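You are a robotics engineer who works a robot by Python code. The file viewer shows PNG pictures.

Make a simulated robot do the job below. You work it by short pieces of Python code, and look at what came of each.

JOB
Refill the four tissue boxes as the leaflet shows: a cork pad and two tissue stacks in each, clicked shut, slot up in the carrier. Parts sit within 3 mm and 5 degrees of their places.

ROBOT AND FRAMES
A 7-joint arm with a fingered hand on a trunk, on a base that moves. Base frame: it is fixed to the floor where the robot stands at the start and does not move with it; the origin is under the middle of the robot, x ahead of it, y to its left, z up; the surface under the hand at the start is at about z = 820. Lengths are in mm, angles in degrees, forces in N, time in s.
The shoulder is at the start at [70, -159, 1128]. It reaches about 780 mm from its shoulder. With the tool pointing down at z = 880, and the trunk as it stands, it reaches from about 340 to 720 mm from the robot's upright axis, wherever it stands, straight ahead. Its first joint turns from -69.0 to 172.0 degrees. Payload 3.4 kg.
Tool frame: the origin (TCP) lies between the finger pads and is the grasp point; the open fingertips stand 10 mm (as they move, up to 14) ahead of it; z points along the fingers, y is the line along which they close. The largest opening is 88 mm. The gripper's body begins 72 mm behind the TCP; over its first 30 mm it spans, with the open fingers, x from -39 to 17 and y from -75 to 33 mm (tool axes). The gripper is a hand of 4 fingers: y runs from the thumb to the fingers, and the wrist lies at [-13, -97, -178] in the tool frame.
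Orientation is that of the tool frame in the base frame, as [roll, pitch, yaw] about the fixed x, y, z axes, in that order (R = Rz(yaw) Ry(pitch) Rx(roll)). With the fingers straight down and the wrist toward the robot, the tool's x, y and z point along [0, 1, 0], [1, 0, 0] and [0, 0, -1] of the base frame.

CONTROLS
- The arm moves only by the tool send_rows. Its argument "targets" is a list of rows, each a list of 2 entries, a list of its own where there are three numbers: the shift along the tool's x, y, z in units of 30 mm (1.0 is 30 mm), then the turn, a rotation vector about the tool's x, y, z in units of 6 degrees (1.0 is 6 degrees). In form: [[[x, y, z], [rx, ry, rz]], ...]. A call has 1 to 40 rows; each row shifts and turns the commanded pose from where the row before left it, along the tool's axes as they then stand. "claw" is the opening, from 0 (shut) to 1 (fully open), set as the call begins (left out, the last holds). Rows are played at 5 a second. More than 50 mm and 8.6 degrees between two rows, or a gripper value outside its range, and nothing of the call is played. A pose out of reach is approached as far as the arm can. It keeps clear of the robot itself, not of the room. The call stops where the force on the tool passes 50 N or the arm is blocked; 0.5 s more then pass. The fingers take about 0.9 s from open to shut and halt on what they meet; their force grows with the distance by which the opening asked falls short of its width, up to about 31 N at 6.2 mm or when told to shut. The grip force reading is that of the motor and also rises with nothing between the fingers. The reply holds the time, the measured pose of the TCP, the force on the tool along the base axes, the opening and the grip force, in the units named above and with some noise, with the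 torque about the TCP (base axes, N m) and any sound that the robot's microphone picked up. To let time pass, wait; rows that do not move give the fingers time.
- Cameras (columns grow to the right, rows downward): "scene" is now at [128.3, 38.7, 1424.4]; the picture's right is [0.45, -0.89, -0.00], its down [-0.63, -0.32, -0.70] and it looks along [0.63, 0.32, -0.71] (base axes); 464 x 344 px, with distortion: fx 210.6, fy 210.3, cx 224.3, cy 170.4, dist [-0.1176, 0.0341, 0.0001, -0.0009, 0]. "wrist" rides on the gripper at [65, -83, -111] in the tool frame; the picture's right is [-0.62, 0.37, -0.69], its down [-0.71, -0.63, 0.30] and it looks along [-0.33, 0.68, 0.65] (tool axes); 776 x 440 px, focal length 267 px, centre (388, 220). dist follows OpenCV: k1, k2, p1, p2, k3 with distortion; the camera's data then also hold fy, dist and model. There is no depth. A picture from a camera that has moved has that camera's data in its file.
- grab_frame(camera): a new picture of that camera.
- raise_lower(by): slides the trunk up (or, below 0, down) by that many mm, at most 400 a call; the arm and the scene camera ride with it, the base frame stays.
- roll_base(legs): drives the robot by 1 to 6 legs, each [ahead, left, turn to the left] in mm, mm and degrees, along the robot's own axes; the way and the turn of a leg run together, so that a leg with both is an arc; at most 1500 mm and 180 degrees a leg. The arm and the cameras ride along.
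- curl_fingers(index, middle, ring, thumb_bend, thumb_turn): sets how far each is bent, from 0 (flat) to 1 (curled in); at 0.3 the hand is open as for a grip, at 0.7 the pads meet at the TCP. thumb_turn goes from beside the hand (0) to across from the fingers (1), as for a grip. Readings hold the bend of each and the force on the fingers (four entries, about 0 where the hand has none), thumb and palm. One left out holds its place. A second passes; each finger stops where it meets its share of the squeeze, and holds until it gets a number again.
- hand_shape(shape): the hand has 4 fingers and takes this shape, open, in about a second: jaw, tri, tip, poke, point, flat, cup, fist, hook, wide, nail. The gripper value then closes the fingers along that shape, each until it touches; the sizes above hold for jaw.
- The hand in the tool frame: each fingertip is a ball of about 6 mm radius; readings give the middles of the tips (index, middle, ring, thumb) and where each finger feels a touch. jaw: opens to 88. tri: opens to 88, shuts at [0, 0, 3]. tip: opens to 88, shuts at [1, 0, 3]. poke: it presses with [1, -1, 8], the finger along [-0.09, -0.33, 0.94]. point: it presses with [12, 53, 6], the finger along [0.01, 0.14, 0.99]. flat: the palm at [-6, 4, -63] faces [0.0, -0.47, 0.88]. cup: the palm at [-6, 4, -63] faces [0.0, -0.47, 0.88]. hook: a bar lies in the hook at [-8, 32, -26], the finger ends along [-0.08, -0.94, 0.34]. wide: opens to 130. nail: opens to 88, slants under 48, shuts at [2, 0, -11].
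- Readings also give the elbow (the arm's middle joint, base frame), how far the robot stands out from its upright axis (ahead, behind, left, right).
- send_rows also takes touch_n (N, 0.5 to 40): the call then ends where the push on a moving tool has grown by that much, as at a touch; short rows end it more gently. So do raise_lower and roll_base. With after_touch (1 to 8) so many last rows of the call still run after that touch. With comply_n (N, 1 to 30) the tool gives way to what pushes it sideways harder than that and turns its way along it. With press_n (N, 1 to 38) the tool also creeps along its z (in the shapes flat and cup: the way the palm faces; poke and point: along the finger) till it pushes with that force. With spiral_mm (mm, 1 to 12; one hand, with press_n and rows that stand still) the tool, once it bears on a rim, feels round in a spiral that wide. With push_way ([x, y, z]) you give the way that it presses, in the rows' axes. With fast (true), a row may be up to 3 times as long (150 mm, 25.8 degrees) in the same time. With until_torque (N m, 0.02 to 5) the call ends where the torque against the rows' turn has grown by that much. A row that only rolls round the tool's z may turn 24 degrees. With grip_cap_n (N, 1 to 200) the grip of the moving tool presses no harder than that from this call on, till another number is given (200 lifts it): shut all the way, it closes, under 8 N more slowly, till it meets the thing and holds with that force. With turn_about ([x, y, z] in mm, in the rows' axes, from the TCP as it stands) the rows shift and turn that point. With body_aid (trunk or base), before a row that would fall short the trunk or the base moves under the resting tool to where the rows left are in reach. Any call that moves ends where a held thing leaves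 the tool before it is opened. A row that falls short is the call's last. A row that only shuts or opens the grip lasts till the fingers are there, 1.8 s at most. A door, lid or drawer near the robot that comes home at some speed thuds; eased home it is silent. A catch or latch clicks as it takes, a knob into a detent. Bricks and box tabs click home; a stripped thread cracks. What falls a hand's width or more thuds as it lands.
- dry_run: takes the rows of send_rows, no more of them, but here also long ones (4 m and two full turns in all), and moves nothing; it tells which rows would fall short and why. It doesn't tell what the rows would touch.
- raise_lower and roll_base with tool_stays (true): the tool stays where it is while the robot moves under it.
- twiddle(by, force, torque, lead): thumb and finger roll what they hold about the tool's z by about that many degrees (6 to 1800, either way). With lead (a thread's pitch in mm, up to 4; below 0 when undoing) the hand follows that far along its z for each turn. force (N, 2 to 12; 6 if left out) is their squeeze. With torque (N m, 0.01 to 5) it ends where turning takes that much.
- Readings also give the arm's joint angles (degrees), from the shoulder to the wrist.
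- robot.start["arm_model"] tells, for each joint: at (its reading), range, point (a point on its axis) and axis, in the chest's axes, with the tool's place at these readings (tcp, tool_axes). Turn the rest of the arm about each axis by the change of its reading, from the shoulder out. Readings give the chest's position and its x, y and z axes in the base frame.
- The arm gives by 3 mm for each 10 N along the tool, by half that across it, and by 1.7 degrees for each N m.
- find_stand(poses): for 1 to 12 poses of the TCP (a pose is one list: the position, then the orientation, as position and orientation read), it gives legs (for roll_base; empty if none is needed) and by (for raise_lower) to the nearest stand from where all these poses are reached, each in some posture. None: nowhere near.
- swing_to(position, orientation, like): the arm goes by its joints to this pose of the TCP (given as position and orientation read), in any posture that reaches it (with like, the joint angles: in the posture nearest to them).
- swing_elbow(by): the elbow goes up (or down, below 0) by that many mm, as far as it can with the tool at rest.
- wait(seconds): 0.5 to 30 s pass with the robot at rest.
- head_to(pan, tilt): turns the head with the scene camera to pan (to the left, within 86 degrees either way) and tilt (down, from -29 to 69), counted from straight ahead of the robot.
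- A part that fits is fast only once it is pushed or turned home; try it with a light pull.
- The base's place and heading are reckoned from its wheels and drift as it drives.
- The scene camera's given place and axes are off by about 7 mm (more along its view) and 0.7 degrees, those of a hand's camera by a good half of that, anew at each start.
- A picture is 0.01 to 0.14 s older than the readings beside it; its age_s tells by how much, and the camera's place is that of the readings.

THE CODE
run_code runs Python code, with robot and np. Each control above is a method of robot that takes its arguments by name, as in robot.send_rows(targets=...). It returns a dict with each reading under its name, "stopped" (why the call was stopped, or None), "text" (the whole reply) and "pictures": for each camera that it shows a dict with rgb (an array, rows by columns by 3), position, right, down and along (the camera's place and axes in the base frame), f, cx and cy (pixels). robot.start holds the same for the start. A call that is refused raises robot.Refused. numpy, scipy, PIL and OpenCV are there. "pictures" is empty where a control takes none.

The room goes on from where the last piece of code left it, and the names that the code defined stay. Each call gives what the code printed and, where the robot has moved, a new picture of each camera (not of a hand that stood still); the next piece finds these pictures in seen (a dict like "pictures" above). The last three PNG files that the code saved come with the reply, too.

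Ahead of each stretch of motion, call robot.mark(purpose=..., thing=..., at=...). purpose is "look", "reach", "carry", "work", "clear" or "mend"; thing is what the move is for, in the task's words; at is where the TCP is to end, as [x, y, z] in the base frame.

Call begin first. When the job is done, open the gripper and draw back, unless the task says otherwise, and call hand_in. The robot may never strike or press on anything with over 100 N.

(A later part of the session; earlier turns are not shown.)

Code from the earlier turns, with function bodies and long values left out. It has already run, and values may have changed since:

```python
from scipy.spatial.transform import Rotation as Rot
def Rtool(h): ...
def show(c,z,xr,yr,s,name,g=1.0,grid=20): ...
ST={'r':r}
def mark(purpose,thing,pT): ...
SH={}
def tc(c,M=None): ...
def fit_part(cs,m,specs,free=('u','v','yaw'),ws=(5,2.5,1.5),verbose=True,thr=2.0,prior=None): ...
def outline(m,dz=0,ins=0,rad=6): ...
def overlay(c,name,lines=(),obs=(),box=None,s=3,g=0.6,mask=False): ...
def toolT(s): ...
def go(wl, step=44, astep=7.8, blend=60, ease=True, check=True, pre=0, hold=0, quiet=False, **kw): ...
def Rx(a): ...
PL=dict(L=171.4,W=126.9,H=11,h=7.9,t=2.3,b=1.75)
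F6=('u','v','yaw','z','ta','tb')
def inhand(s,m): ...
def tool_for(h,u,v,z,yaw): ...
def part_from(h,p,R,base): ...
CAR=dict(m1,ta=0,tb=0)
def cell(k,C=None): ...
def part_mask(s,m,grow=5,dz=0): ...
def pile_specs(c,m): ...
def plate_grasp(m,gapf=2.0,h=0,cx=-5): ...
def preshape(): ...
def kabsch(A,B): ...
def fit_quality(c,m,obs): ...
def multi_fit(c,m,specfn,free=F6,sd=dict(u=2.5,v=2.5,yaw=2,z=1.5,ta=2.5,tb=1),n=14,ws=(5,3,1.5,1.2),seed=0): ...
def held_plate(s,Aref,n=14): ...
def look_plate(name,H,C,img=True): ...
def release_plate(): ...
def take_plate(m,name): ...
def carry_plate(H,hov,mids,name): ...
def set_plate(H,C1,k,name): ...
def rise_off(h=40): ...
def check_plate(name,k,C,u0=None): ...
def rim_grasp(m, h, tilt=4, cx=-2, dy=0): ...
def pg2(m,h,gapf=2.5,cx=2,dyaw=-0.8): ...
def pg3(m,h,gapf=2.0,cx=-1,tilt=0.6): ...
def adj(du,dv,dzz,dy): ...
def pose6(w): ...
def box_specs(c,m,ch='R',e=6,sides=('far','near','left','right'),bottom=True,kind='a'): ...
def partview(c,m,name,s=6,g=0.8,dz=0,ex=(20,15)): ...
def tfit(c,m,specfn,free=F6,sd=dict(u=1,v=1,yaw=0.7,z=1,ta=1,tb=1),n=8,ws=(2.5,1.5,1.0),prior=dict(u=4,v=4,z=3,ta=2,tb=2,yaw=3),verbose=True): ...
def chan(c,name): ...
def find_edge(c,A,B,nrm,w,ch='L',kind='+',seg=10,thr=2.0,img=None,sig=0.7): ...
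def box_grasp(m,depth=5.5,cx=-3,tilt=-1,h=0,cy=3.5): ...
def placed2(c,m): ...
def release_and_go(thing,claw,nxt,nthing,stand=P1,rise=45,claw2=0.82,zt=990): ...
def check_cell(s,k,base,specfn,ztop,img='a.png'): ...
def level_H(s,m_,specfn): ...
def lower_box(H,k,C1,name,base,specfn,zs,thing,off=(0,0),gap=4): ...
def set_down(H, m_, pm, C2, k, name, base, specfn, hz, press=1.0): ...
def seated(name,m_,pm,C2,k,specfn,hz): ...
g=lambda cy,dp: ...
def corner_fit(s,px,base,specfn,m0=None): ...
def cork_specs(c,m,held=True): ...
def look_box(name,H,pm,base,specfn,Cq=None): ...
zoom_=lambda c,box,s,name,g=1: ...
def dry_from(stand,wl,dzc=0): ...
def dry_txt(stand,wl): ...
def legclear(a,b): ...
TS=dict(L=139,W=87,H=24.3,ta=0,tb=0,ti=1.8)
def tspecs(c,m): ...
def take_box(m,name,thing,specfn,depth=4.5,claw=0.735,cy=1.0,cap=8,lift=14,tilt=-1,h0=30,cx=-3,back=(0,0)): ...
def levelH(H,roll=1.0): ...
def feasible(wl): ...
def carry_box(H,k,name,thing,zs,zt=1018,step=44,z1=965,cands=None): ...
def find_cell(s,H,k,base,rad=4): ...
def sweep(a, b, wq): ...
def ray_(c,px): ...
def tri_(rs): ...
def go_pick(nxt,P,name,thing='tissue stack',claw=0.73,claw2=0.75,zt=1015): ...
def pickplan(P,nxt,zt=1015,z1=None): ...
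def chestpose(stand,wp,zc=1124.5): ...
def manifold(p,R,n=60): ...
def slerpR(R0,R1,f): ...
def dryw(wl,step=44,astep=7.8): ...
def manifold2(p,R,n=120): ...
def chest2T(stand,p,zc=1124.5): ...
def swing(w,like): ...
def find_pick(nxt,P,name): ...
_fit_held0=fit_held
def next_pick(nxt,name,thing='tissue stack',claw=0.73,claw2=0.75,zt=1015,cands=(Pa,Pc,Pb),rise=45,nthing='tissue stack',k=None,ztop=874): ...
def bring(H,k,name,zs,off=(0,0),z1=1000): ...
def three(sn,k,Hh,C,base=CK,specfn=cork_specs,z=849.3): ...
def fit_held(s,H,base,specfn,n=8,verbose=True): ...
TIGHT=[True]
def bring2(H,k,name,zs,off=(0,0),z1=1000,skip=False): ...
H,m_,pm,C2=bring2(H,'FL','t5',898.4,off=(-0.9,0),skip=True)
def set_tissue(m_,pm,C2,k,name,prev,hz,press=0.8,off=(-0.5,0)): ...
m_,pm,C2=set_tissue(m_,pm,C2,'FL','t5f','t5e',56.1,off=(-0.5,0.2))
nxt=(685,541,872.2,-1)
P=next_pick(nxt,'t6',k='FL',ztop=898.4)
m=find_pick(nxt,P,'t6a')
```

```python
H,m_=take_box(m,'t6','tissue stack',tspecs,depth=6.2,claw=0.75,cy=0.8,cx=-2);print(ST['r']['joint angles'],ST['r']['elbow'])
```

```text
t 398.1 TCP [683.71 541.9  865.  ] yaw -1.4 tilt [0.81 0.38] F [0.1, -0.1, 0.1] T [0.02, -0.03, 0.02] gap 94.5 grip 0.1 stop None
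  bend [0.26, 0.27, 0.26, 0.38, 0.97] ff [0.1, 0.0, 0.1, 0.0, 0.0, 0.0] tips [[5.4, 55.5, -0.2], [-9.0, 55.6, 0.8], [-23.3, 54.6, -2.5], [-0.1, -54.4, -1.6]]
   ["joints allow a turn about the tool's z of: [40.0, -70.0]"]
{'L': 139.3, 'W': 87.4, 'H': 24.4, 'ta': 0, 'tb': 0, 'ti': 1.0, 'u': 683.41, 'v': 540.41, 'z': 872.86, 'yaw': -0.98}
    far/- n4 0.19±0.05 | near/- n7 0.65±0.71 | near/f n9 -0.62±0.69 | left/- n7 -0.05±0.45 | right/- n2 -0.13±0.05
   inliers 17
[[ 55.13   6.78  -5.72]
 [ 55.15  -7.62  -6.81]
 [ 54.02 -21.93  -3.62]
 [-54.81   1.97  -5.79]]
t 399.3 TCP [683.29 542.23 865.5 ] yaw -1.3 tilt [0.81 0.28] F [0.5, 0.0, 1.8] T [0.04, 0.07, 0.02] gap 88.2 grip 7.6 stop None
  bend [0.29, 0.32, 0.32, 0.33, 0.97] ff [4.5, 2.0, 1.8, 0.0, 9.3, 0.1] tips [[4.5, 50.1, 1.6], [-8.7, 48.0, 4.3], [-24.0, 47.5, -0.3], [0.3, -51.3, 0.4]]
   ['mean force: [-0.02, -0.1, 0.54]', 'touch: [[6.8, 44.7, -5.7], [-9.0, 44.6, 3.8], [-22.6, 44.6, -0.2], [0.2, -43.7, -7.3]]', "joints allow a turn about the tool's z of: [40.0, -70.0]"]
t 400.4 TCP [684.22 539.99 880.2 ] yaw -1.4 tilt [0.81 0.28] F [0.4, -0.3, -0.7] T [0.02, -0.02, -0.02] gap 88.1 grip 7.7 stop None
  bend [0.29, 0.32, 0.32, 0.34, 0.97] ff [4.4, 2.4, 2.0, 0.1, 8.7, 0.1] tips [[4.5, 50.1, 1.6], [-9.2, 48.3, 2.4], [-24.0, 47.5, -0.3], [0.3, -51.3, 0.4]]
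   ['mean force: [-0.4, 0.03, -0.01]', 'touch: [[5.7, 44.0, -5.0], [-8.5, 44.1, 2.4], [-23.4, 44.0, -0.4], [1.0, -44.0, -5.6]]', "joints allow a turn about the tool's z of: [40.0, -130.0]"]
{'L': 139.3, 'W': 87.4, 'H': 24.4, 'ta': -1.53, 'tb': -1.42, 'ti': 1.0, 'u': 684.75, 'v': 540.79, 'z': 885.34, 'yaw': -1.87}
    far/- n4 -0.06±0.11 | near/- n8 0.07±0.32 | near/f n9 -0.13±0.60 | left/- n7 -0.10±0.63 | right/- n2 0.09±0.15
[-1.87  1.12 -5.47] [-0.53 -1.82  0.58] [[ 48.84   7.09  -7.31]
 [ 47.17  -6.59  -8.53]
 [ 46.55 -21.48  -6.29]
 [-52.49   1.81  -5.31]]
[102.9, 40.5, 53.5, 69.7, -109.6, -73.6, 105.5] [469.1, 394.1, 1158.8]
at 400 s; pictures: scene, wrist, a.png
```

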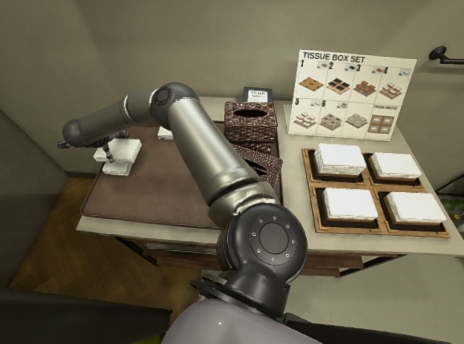

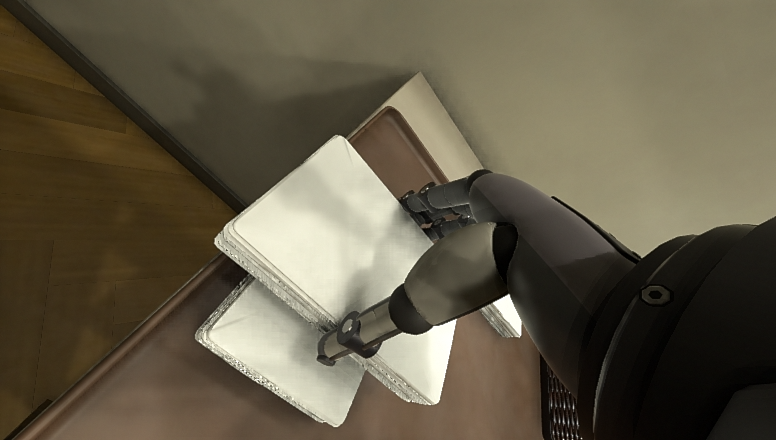

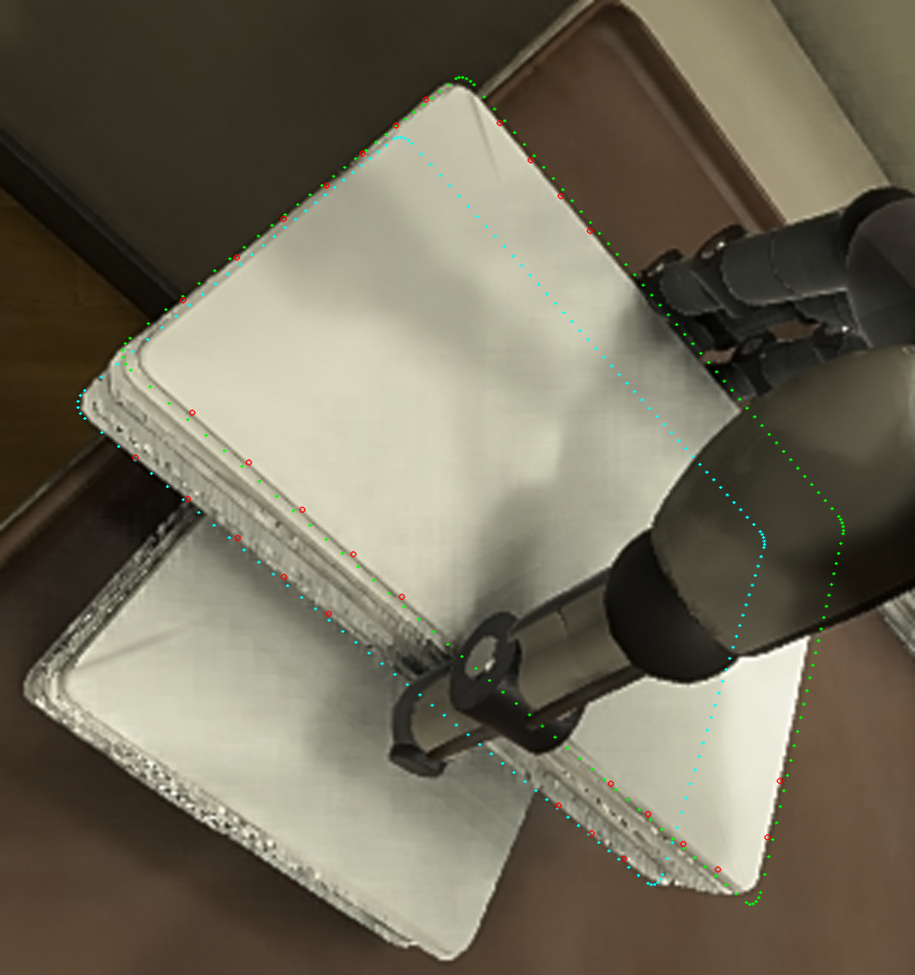

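```python
H,m_,pm,C2=bring2(H,'FR','t6',898.4,off=(-0.5,0),z1=980)
```

```text
(30, -130, 30) [ 843.2   287.51 1012.52] 38.29562179365258
t 403.1 TCP [ 843.09  285.7  1014.5 ] yaw 38.4 tilt [1.06 0.59] F [0.0, 0.1, -1.8] T [-0.03, 0.03, 0.02] gap 86.8 grip 7.9 stop None
  bend [0.29, 0.32, 0.32, 0.26, 0.98] ff [4.8, 2.0, 1.7, 0.0, 8.2, 0.0] tips [[4.5, 50.1, 1.6], [-9.2, 48.3, 2.4], [-24.0, 47.5, -0.3], [-0.9, -50.4, 0.5]]
   ['touch: [[5.1, 44.1, -4.9], [-8.5, 44.1, 3.8], [-22.5, 44.0, 1.1], [0.3, -45.0, -5.7]]', "joints allow a turn about the tool's z of: [120.0, -70.0]"]
base [  28.35 -137.18   30.3 ] stop None
t 405.6 TCP [ 689.31 -415.68 1015.  ] yaw 0.2 tilt [ 1.2 -0.2] F [0.1, 0.0, -0.1] T [-0.02, 0.0, 0.0] gap 88.6 grip 8.1 stop None
   ['touch: [[5.2, 44.4, -6.0], [-9.1, 43.3, 2.4], [-23.7, 44.8, 0.1], [1.4, -43.4, -5.9]]']
[3.4, 2.3, 1.6, 0.0, 7.2, 0.0] [[5.8, 49.0, 1.3], [-9.2, 48.3, 2.4], [-24.0, 47.5, -0.3], [0.5, -51.1, 0.8]] [0.32, 0.32, 0.32, 0.33, 0.97]
carrier 37 607.26 -309.01 -0.51
{'L': 139.3, 'W': 87.4, 'H': 24.4, 'ta': -1.02, 'tb': -3.22, 'ti': 1.0, 'u': 690.03, 'v': -418.61, 'z': 1020.69, 'yaw': -1.61}
    far/- n4 -0.07±0.21 | near/- n7 1.90±1.05 | near/f n9 -0.03±0.35 | left/- n6 0.03±0.83 | right/- n2 -0.11±0.38
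[-2.06  1.66 -5.02] 22
{'L': 139.3, 'W': 87.4, 'H': 24.4, 'ta': 0, 'tb': 0, 'ti': 1.0, 'u': 685.31, 'v': -414.87, 'z': 874, 'yaw': 0.46}
    near/- n13 0.21±0.52 | near/f n12 -0.16±0.59 | left/- n4 0.00±0.07
   inliers 20
plate-cell 0.25 -0.28  lower-cell -1.33 0.12 yaw 0.97
t 407.9 TCP [ 687.12 -412.37  898.  ] yaw 0.6 tilt [-1.01  0.89] F [-0.5, 0.3, -0.5] T [-0.02, 0.0, 0.0] gap 87.7 grip 8.0 stop None
  bend [0.3, 0.32, 0.32, 0.27, 0.97] ff [3.0, 2.3, 1.9, 0.1, 7.1, 0.1] tips [[4.7, 50.1, 2.2], [-9.3, 47.8, 4.0], [-24.0, 47.5, -0.3], [-0.3, -50.2, 0.8]]
   ['touch: [[6.1, 43.8, -5.4], [-9.1, 44.0, 4.0], [-22.2, 44.2, 0.4], [0.4, -43.6, -5.1]]', "joints allow a turn about the tool's z of: [120.0, -70.0]"]
{'L': 139.3, 'W': 87.4, 'H': 24.4, 'ta': 0.68, 'tb': -0.5, 'ti': 1.0, 'u': 686.81, 'v': -414.64, 'z': 903.04, 'yaw': 0.71}
    near/- n8 -0.01±0.30 | near/f n9 0.08±0.31 | left/- n7 0.02±0.16
{'u': 606.93, 'v': -309.21, 'z': 837.13} n 32 mad 0.35
    {'ui': (6, -0.03), 'uo': (4, 0.42), 'vi': (9, 0.12), 'vo': (13, 0.12)}
{'L': 171.4, 'W': 126.9, 'H': 11, 'h': 7.9, 't': 2.3, 'b': 1.75, 'Hv': 9.2, 'u': 686.2, 'v': -415.34, 'z': 843.19, 'yaw': -0.64, 'ta': 0, 'tb': 0}
    near/- n13 -0.02±0.05 | right/- n1 0.00±0.00 | right/+ n1 0.04±0.00 | left/+ n7 0.00±0.02 | right/+ n1 -0.03±0.00 | near/+ n11 0.02±0.03
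   inliers 34
[-2.01  1.35 -5.06] (np.float64(686.3091450365789), np.float64(-415.19178851000436), -0.5098021463586616)
at 408 s; pictures: scene, wrist, b.png, a.png
```

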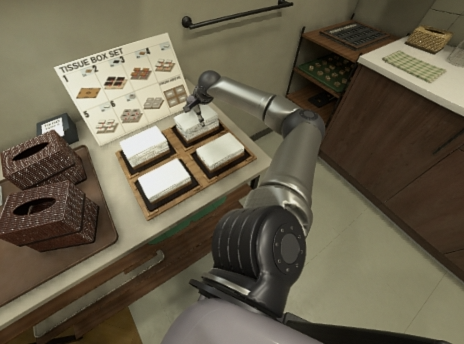

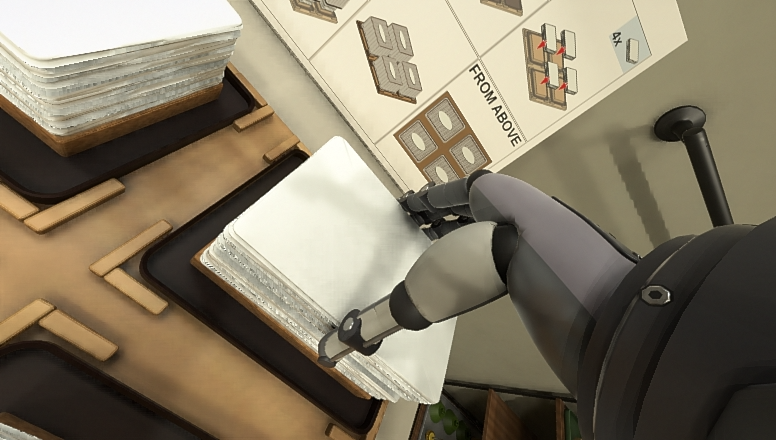

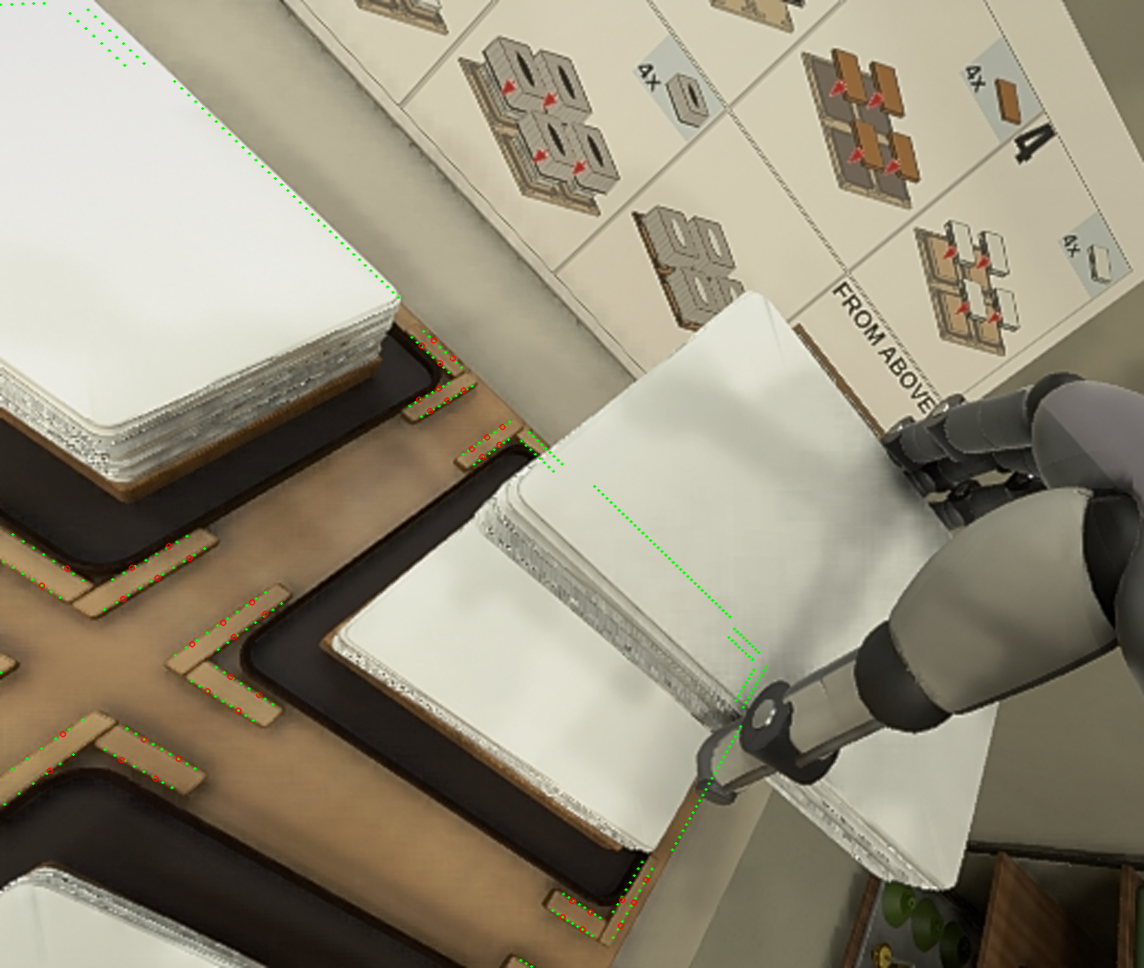

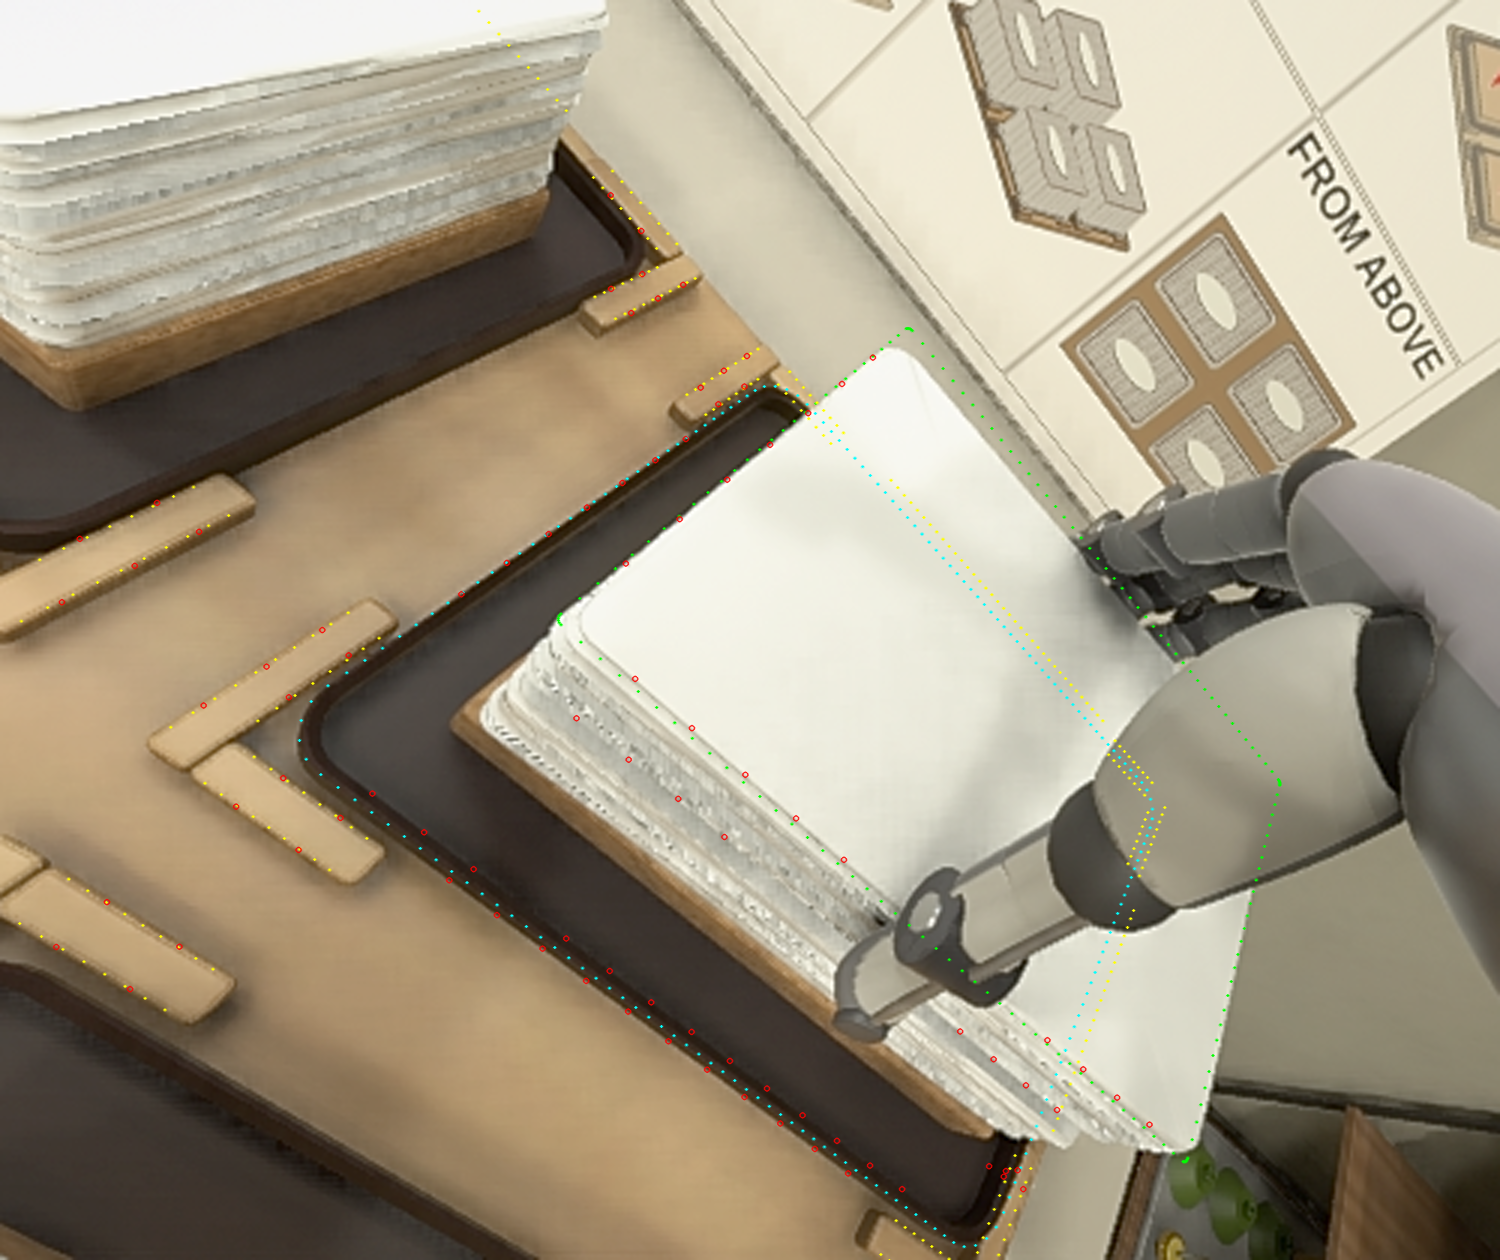

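```python
def topfit(s,H):
    c=tc(s);m0=part_from(H,*toolT(s),TS);sp_=[x for x in tspecs(c,m0) if not(x[0]=='near' and x[3]=='-')]
    m_,obs=fit_part(c,m0,sp_,free=('u','v','yaw'),ws=(3,2,1.5),prior=dict(u=2,v=2,yaw=1.5));return m_,obs,c
def pickH(name):
    TIGHT[0]=False;s_=SH[name+'c'];m_,obs,c=fit_held(s_,(np.array([-2,0.5,-6.2]),Rx(1)@Rtool(0).T),TS,tspecs,verbose=False);return inhand(s_,m_)
Hc=pickH('t6');print(Hc[0])
for k_ in ('t6c','t6d','t6e'):
    mm,obs,c=topfit(SH[k_],Hc);print(k_,inhand(SH[k_],mm)[0])
overlay(c,'a.png',[outline(mm,rad=3),outline(mm,24.4,rad=3)],obs,box=(180,120,480,430),s=4,g=1.3)
```

```text
[-1.87  1.12 -5.47]
{'L': 139.3, 'W': 87.4, 'H': 24.4, 'ta': np.float64(-1.53), 'tb': np.float64(-1.42), 'ti': 1.0, 'u': 684.55, 'v': 540.72, 'z': np.float64(885.34), 'yaw': -2.13}
    far/- n4 -0.01±0.07 | near/f n9 0.03±0.50 | left/- n7 -0.20±0.80 | right/- n2 0.12±0.16
t6c [-1.94  0.92 -5.47]
{'L': 139.3, 'W': 87.4, 'H': 24.4, 'ta': np.float64(-2.01), 'tb': np.float64(-1.71), 'ti': 1.0, 'u': 689.35, 'v': -418.5, 'z': np.float64(1021.12), 'yaw': -2.07}
    near/f n9 0.01±0.29 | left/- n6 -0.10±1.09
t6d [-1.95  0.99 -5.47]
{'L': 139.3, 'W': 87.4, 'H': 24.4, 'ta': np.float64(-1.02), 'tb': np.float64(0.56), 'ti': 1.0, 'u': 686.4, 'v': -414.63, 'z': np.float64(903.46), 'yaw': 0.14}
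    far/- n4 -0.53±0.04 | near/f n8 0.10±0.24 | left/- n7 -0.01±0.56 | right/- n2 -0.06±0.16
t6e [-1.98  0.93 -5.46]
at 408 s; pictures: a.png
```

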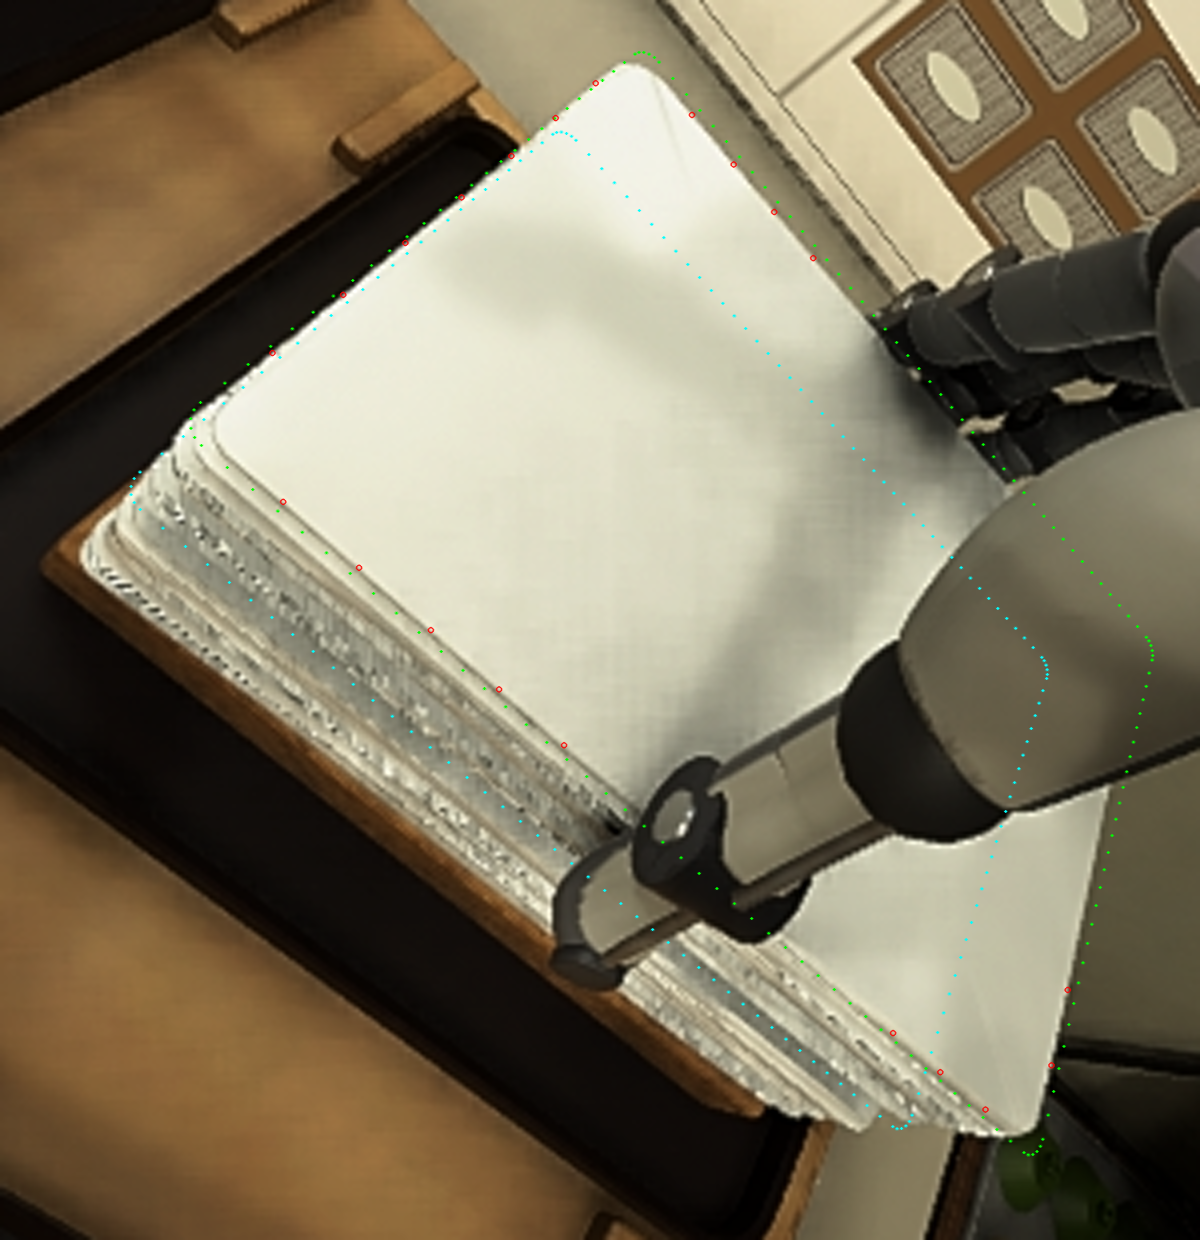

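```python
def set_tissue(m_,pm,C2,k,name,prev,hz,press=0.8,off=(-0.5,0)):
    cu,cv,cy=cell(k,C2);u=0.5*(cu+pm['u'])+off[0];v=0.5*(cv+pm['v'])+off[1];zs=pm['z']+hz
    Hh=inhand(SH[prev],dict(m_,tb=m_['tb']+1.3,ta=0.8*m_['ta'],yaw=m_['yaw']+0.6))
    print('aim',u,v,zs,'now',m_['u'],m_['v'],m_['z'])
    y=0.5*(pm['yaw']+cy)
    w1=tool_for(Hh,u,v,zs-press+0.5*(m_['z']-zs+press),y);w2=tool_for(Hh,u,v,zs-press,y)
    r=go([w1,w2],step=3,astep=2,blend=1,hold=2)
    return seated(name,dict(m_,u=u,v=v),pm,C2,k,tspecs,hz)
m_,pm,C2=set_tissue(mm,pm,C2,'FR','t6f','t6e',55.6,off=(-0.8,0.1))
```

```text
aim 685.4566168568168 -415.164673693345 898.7897221071776 now 686.3951467126195 -414.62724850056395 903.455072331888
t 409.3 TCP [ 685.08 -413.36  893.2 ] yaw -0.3 tilt [1.01 1.59] F [-0.2, 0.3, 1.5] T [-0.04, -0.01, 0.02] gap 83.3 grip 8.2 stop None
  bend [0.33, 0.32, 0.32, 0.35, 0.97] ff [3.4, 2.0, 1.3, 0.1, 6.7, 0.0] tips [[5.0, 48.0, 2.0], [-9.3, 47.8, 4.0], [-24.0, 47.5, -0.3], [0.3, -49.4, 1.6]]
   ['mean force: [0.21, 0.32, 1.72]', 'touch: [[4.5, 44.6, -7.0], [-8.8, 44.2, 4.4], [-24.0, 43.6, -0.3], [-0.3, -43.7, -7.2]]', "joints allow a turn about the tool's z of: [120.0, -70.0]"]
{'L': 171.4, 'W': 126.9, 'H': 11, 'h': 7.9, 't': 2.3, 'b': 1.75, 'Hv': 9.2, 'u': 685.86, 'v': -415.29, 'z': 841.83, 'yaw': -0.58, 'ta': 0, 'tb': 0}
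    near/- n14 -0.04±0.09 | right/- n1 -0.05±0.00 | right/+ n1 0.07±0.00 | left/+ n7 -0.00±0.01 | right/+ n1 -0.01±0.00 | near/+ n11 0.04±0.04
   inliers 35
{'u': 606.55, 'v': -309.35, 'z': 836.18} n 24 mad 0.28
    {'ui': (4, 0.0), 'uo': (4, 0.53), 'vi': (4, 0.45), 'vo': (12, 0.19)}
{'L': 139.3, 'W': 87.4, 'H': 24.4, 'ta': 0, 'tb': 0, 'ti': 1.0, 'u': 685.76, 'v': -414.85, 'z': 897.45, 'yaw': -0.11}
    near/- n5 0.23±0.76 | near/f n9 -0.61±1.14 | left/- n7 0.01±0.15
   inliers 14
part-plate -0.10 0.44 yaw 0.47 | part-cell -0.17 0.48
at 409 s; pictures: scene, wrist, a.png
```

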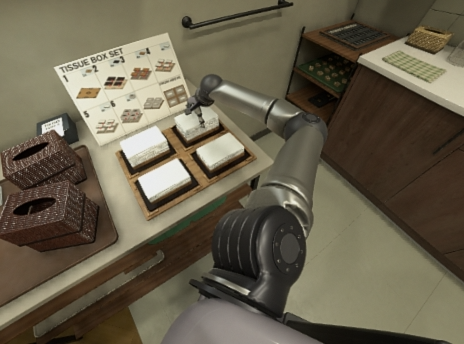

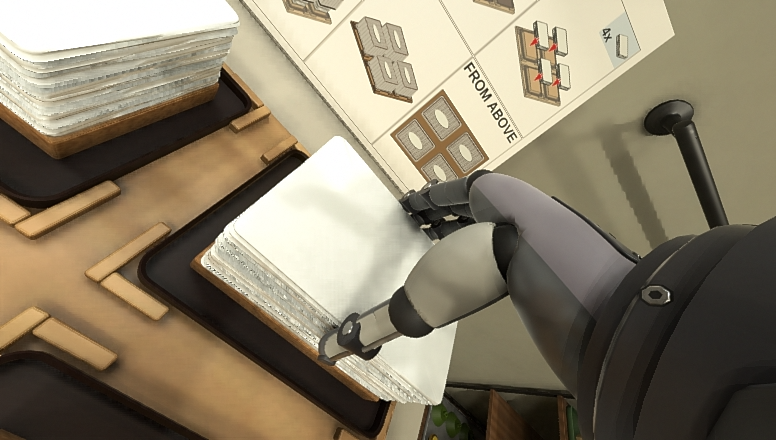

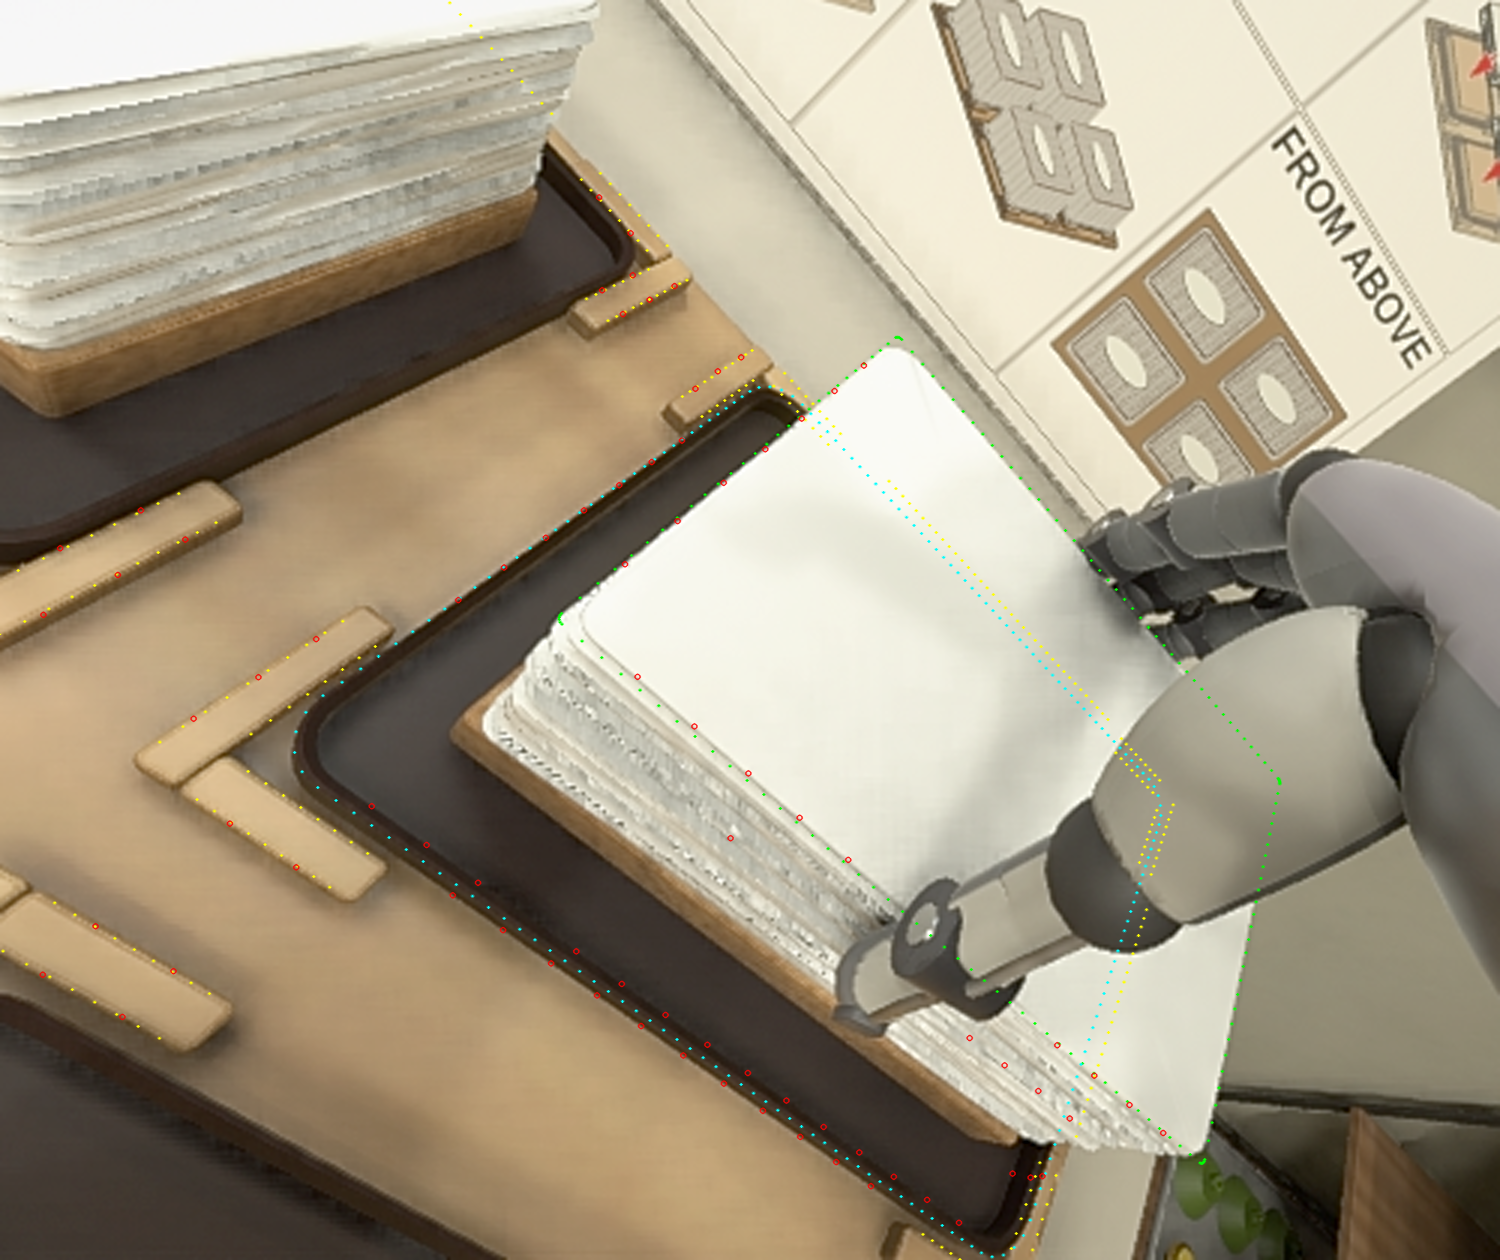

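```python
CAR.update(u=C2['u'],v=C2['v'])
c=tc(SH['t6c']);show(c,836,(600,800),(460,640),4,'a.png',0.7,20)
c=tc(SH['t5c']);show(c,836,(760,950),(270,470),4,'b.png',0.7,20)
c=tc(SH['t6a']);show(c,836,(560,800),(460,640),4,'c.png',0.7,20)
for sn,g_ in (('t6c',(685,541,847.8,89)),('t5c',(833,361,847.8,0))):
    s_=SH[sn];c=tc(s_);mh=part_from(pickH(sn[:2]),*toolT(s_),TS);cc=dict(c,mask=c['mask']|part_mask(s_,mh,4))
    mm,obs=tfit(cc,dict(TS,u=g_[0],v=g_[1],z=g_[2],yaw=g_[3]),tspecs,free=('u','v','yaw'),n=20,sd=dict(u=3,v=3,yaw=2),ws=(4,2,1.2),prior=dict(u=10,v=10,yaw=5))
```

```text
{'L': 139.3, 'W': 87.4, 'H': 24.4, 'ta': 0, 'tb': 0, 'ti': 1.0, 'u': 684.31, 'v': 541.0, 'z': 847.8, 'yaw': 89.34}
    far/- n3 0.21±0.20 | far/f n2 0.01±0.07 | near/- n2 -0.57±0.09 | left/- n7 0.01±0.62 | left/f n4 -0.17±1.48
   inliers 14
{'L': 139.3, 'W': 87.4, 'H': 24.4, 'ta': 0, 'tb': 0, 'ti': 1.0, 'u': 830.4, 'v': 359.69, 'z': 847.8, 'yaw': -0.15}
    far/- n2 0.02±0.07 | near/- n2 0.11±0.22 | near/f n1 -1.33±0.00 | right/- n7 -0.48±0.47 | right/f n6 1.25±1.11
   inliers 12
at 409 s; pictures: a.png, b.png, c.png
```

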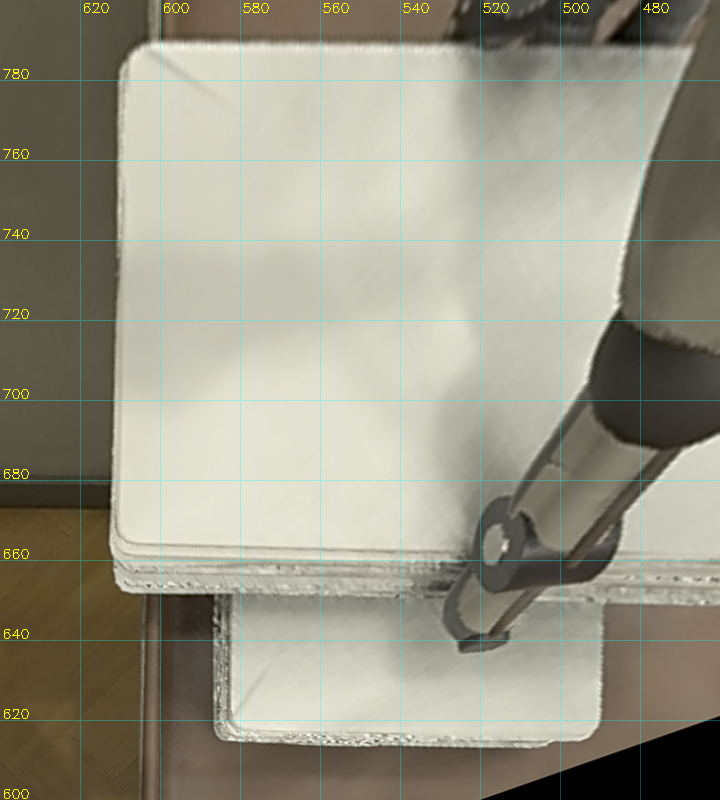

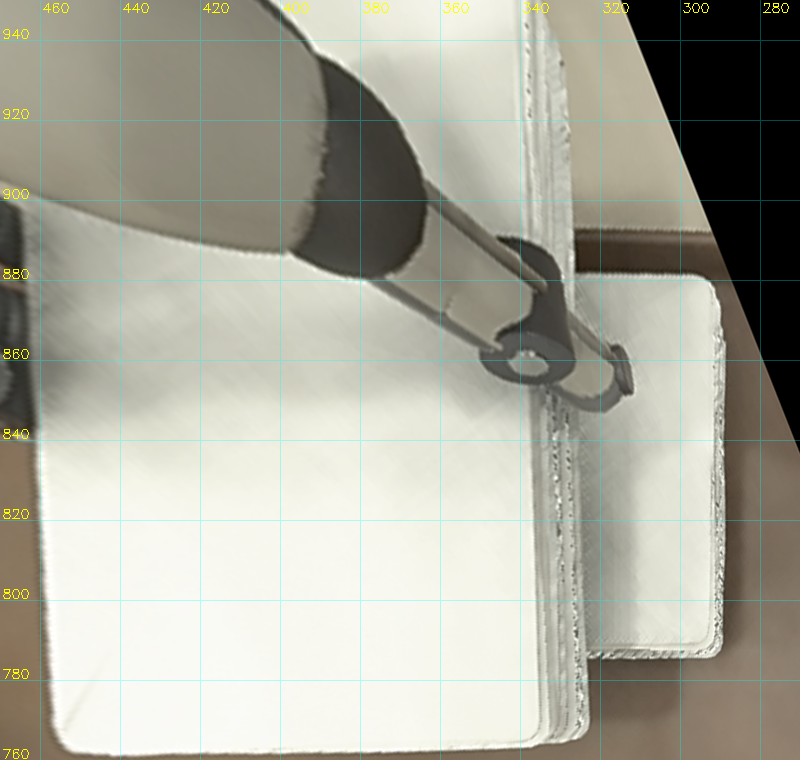

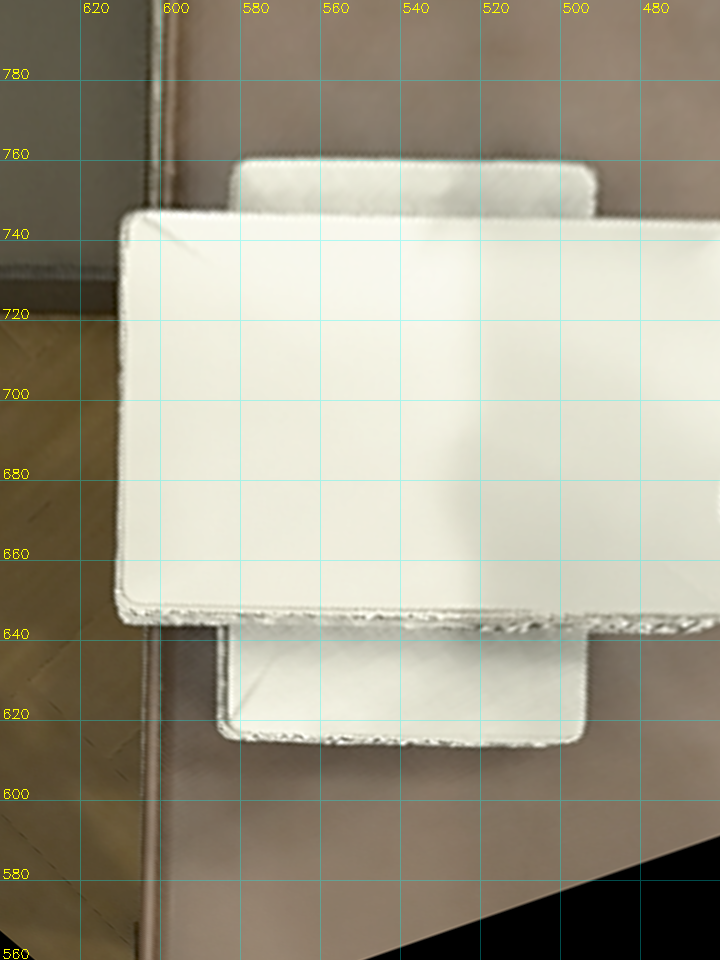

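```python
nxt=(684,541,847.8,89.3)
P=next_pick(nxt,'t7',k='FR',ztop=898.4,zt=1005)
m=find_pick(nxt,P,'t7a')
```

```text
t 411.6 TCP [ 685.78 -412.31  936.7 ] yaw -0.4 tilt [1.11 1.49] F [-0.6, 0.0, 0.9] T [0.03, 0.01, 0.05] gap 95.8 grip 0.0 stop None
  bend [0.28, 0.28, 0.28, 0.38, 0.97] ff [0.1, 0.0, 0.0, 0.0, 0.0, 0.1] tips [[5.1, 52.5, 1.4], [-9.9, 53.0, 0.8], [-23.5, 53.2, -1.7], [-0.5, -53.3, -1.4]]
   ["joints allow a turn about the tool's z of: [120.0, -70.0]"]
{'L': 139.3, 'W': 87.4, 'H': 24.4, 'ta': 0, 'tb': 0, 'ti': 1.0, 'u': 686.84, 'v': -413.98, 'z': 898.4, 'yaw': -0.16}
    far/- n11 0.17±0.11 | near/- n5 0.10±1.42 | near/f n7 -0.42±0.34 | left/- n7 0.01±0.19 | right/- n2 0.40±0.02
   inliers 27
{'L': 171.4, 'W': 126.9, 'H': 11, 'h': 7.9, 't': 2.3, 'b': 1.75, 'Hv': 9.2, 'u': 687.14, 'v': -414.56, 'z': 842, 'yaw': -0.52, 'ta': 0, 'tb': 0}
    near/- n15 -0.06±0.04 | right/- n1 0.09±0.00 | right/+ n1 0.12±0.00 | left/+ n7 -0.02±0.02 | right/+ n1 0.06±0.00 | near/+ n11 0.08±0.03
   inliers 36
offset from plate -0.2942831746174761 0.5796333499559978 0.3562053042795208
t 414.7 TCP [ 721.7  -115.95 1003.8 ] yaw 51.4 tilt [ 0.08 -0.06] F [-0.8, 0.5, -0.5] T [-0.03, -0.01, -0.02] gap 99.3 grip 0.1 stop None
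  bend [0.28, 0.27, 0.26, 0.11, 0.97] ff [0.1, 0.1, 0.1, 0.1, 0.0, 0.0] tips [[4.8, 54.3, 0.4], [-9.9, 54.6, 0.4], [-22.7, 54.8, -3.5], [0.3, -55.4, -2.4]]
   ["joints allow a turn about the tool's z of: [130.0, -40.0]"]
(150, 100, 68) [116.6, 57.4, 58.0, 68.0, -62.4, -51.5, -19.1]
base [148.89 103.78  67.  ] stop None
t 416.7 TCP [ 696.67  534.75 1002.8 ] yaw 88.0 tilt [ 0.09 -0.2 ] F [0.0, 0.8, -0.1] T [-0.02, -0.05, -0.03] gap 99.3 grip 0.1 stop None
{'L': 139.3, 'W': 87.4, 'H': 24.4, 'ta': 0, 'tb': 0, 'ti': 1.0, 'u': 684.12, 'v': 537.96, 'z': 847.8, 'yaw': 88.64}
    far/- n13 0.12±0.04 | near/- n13 0.08±0.36 | near/f n11 -0.44±0.56 | left/- n7 -0.27±0.24 | right/- n7 0.15±0.12
   inliers 44
at 417 s; pictures: scene, wrist, a.png
```

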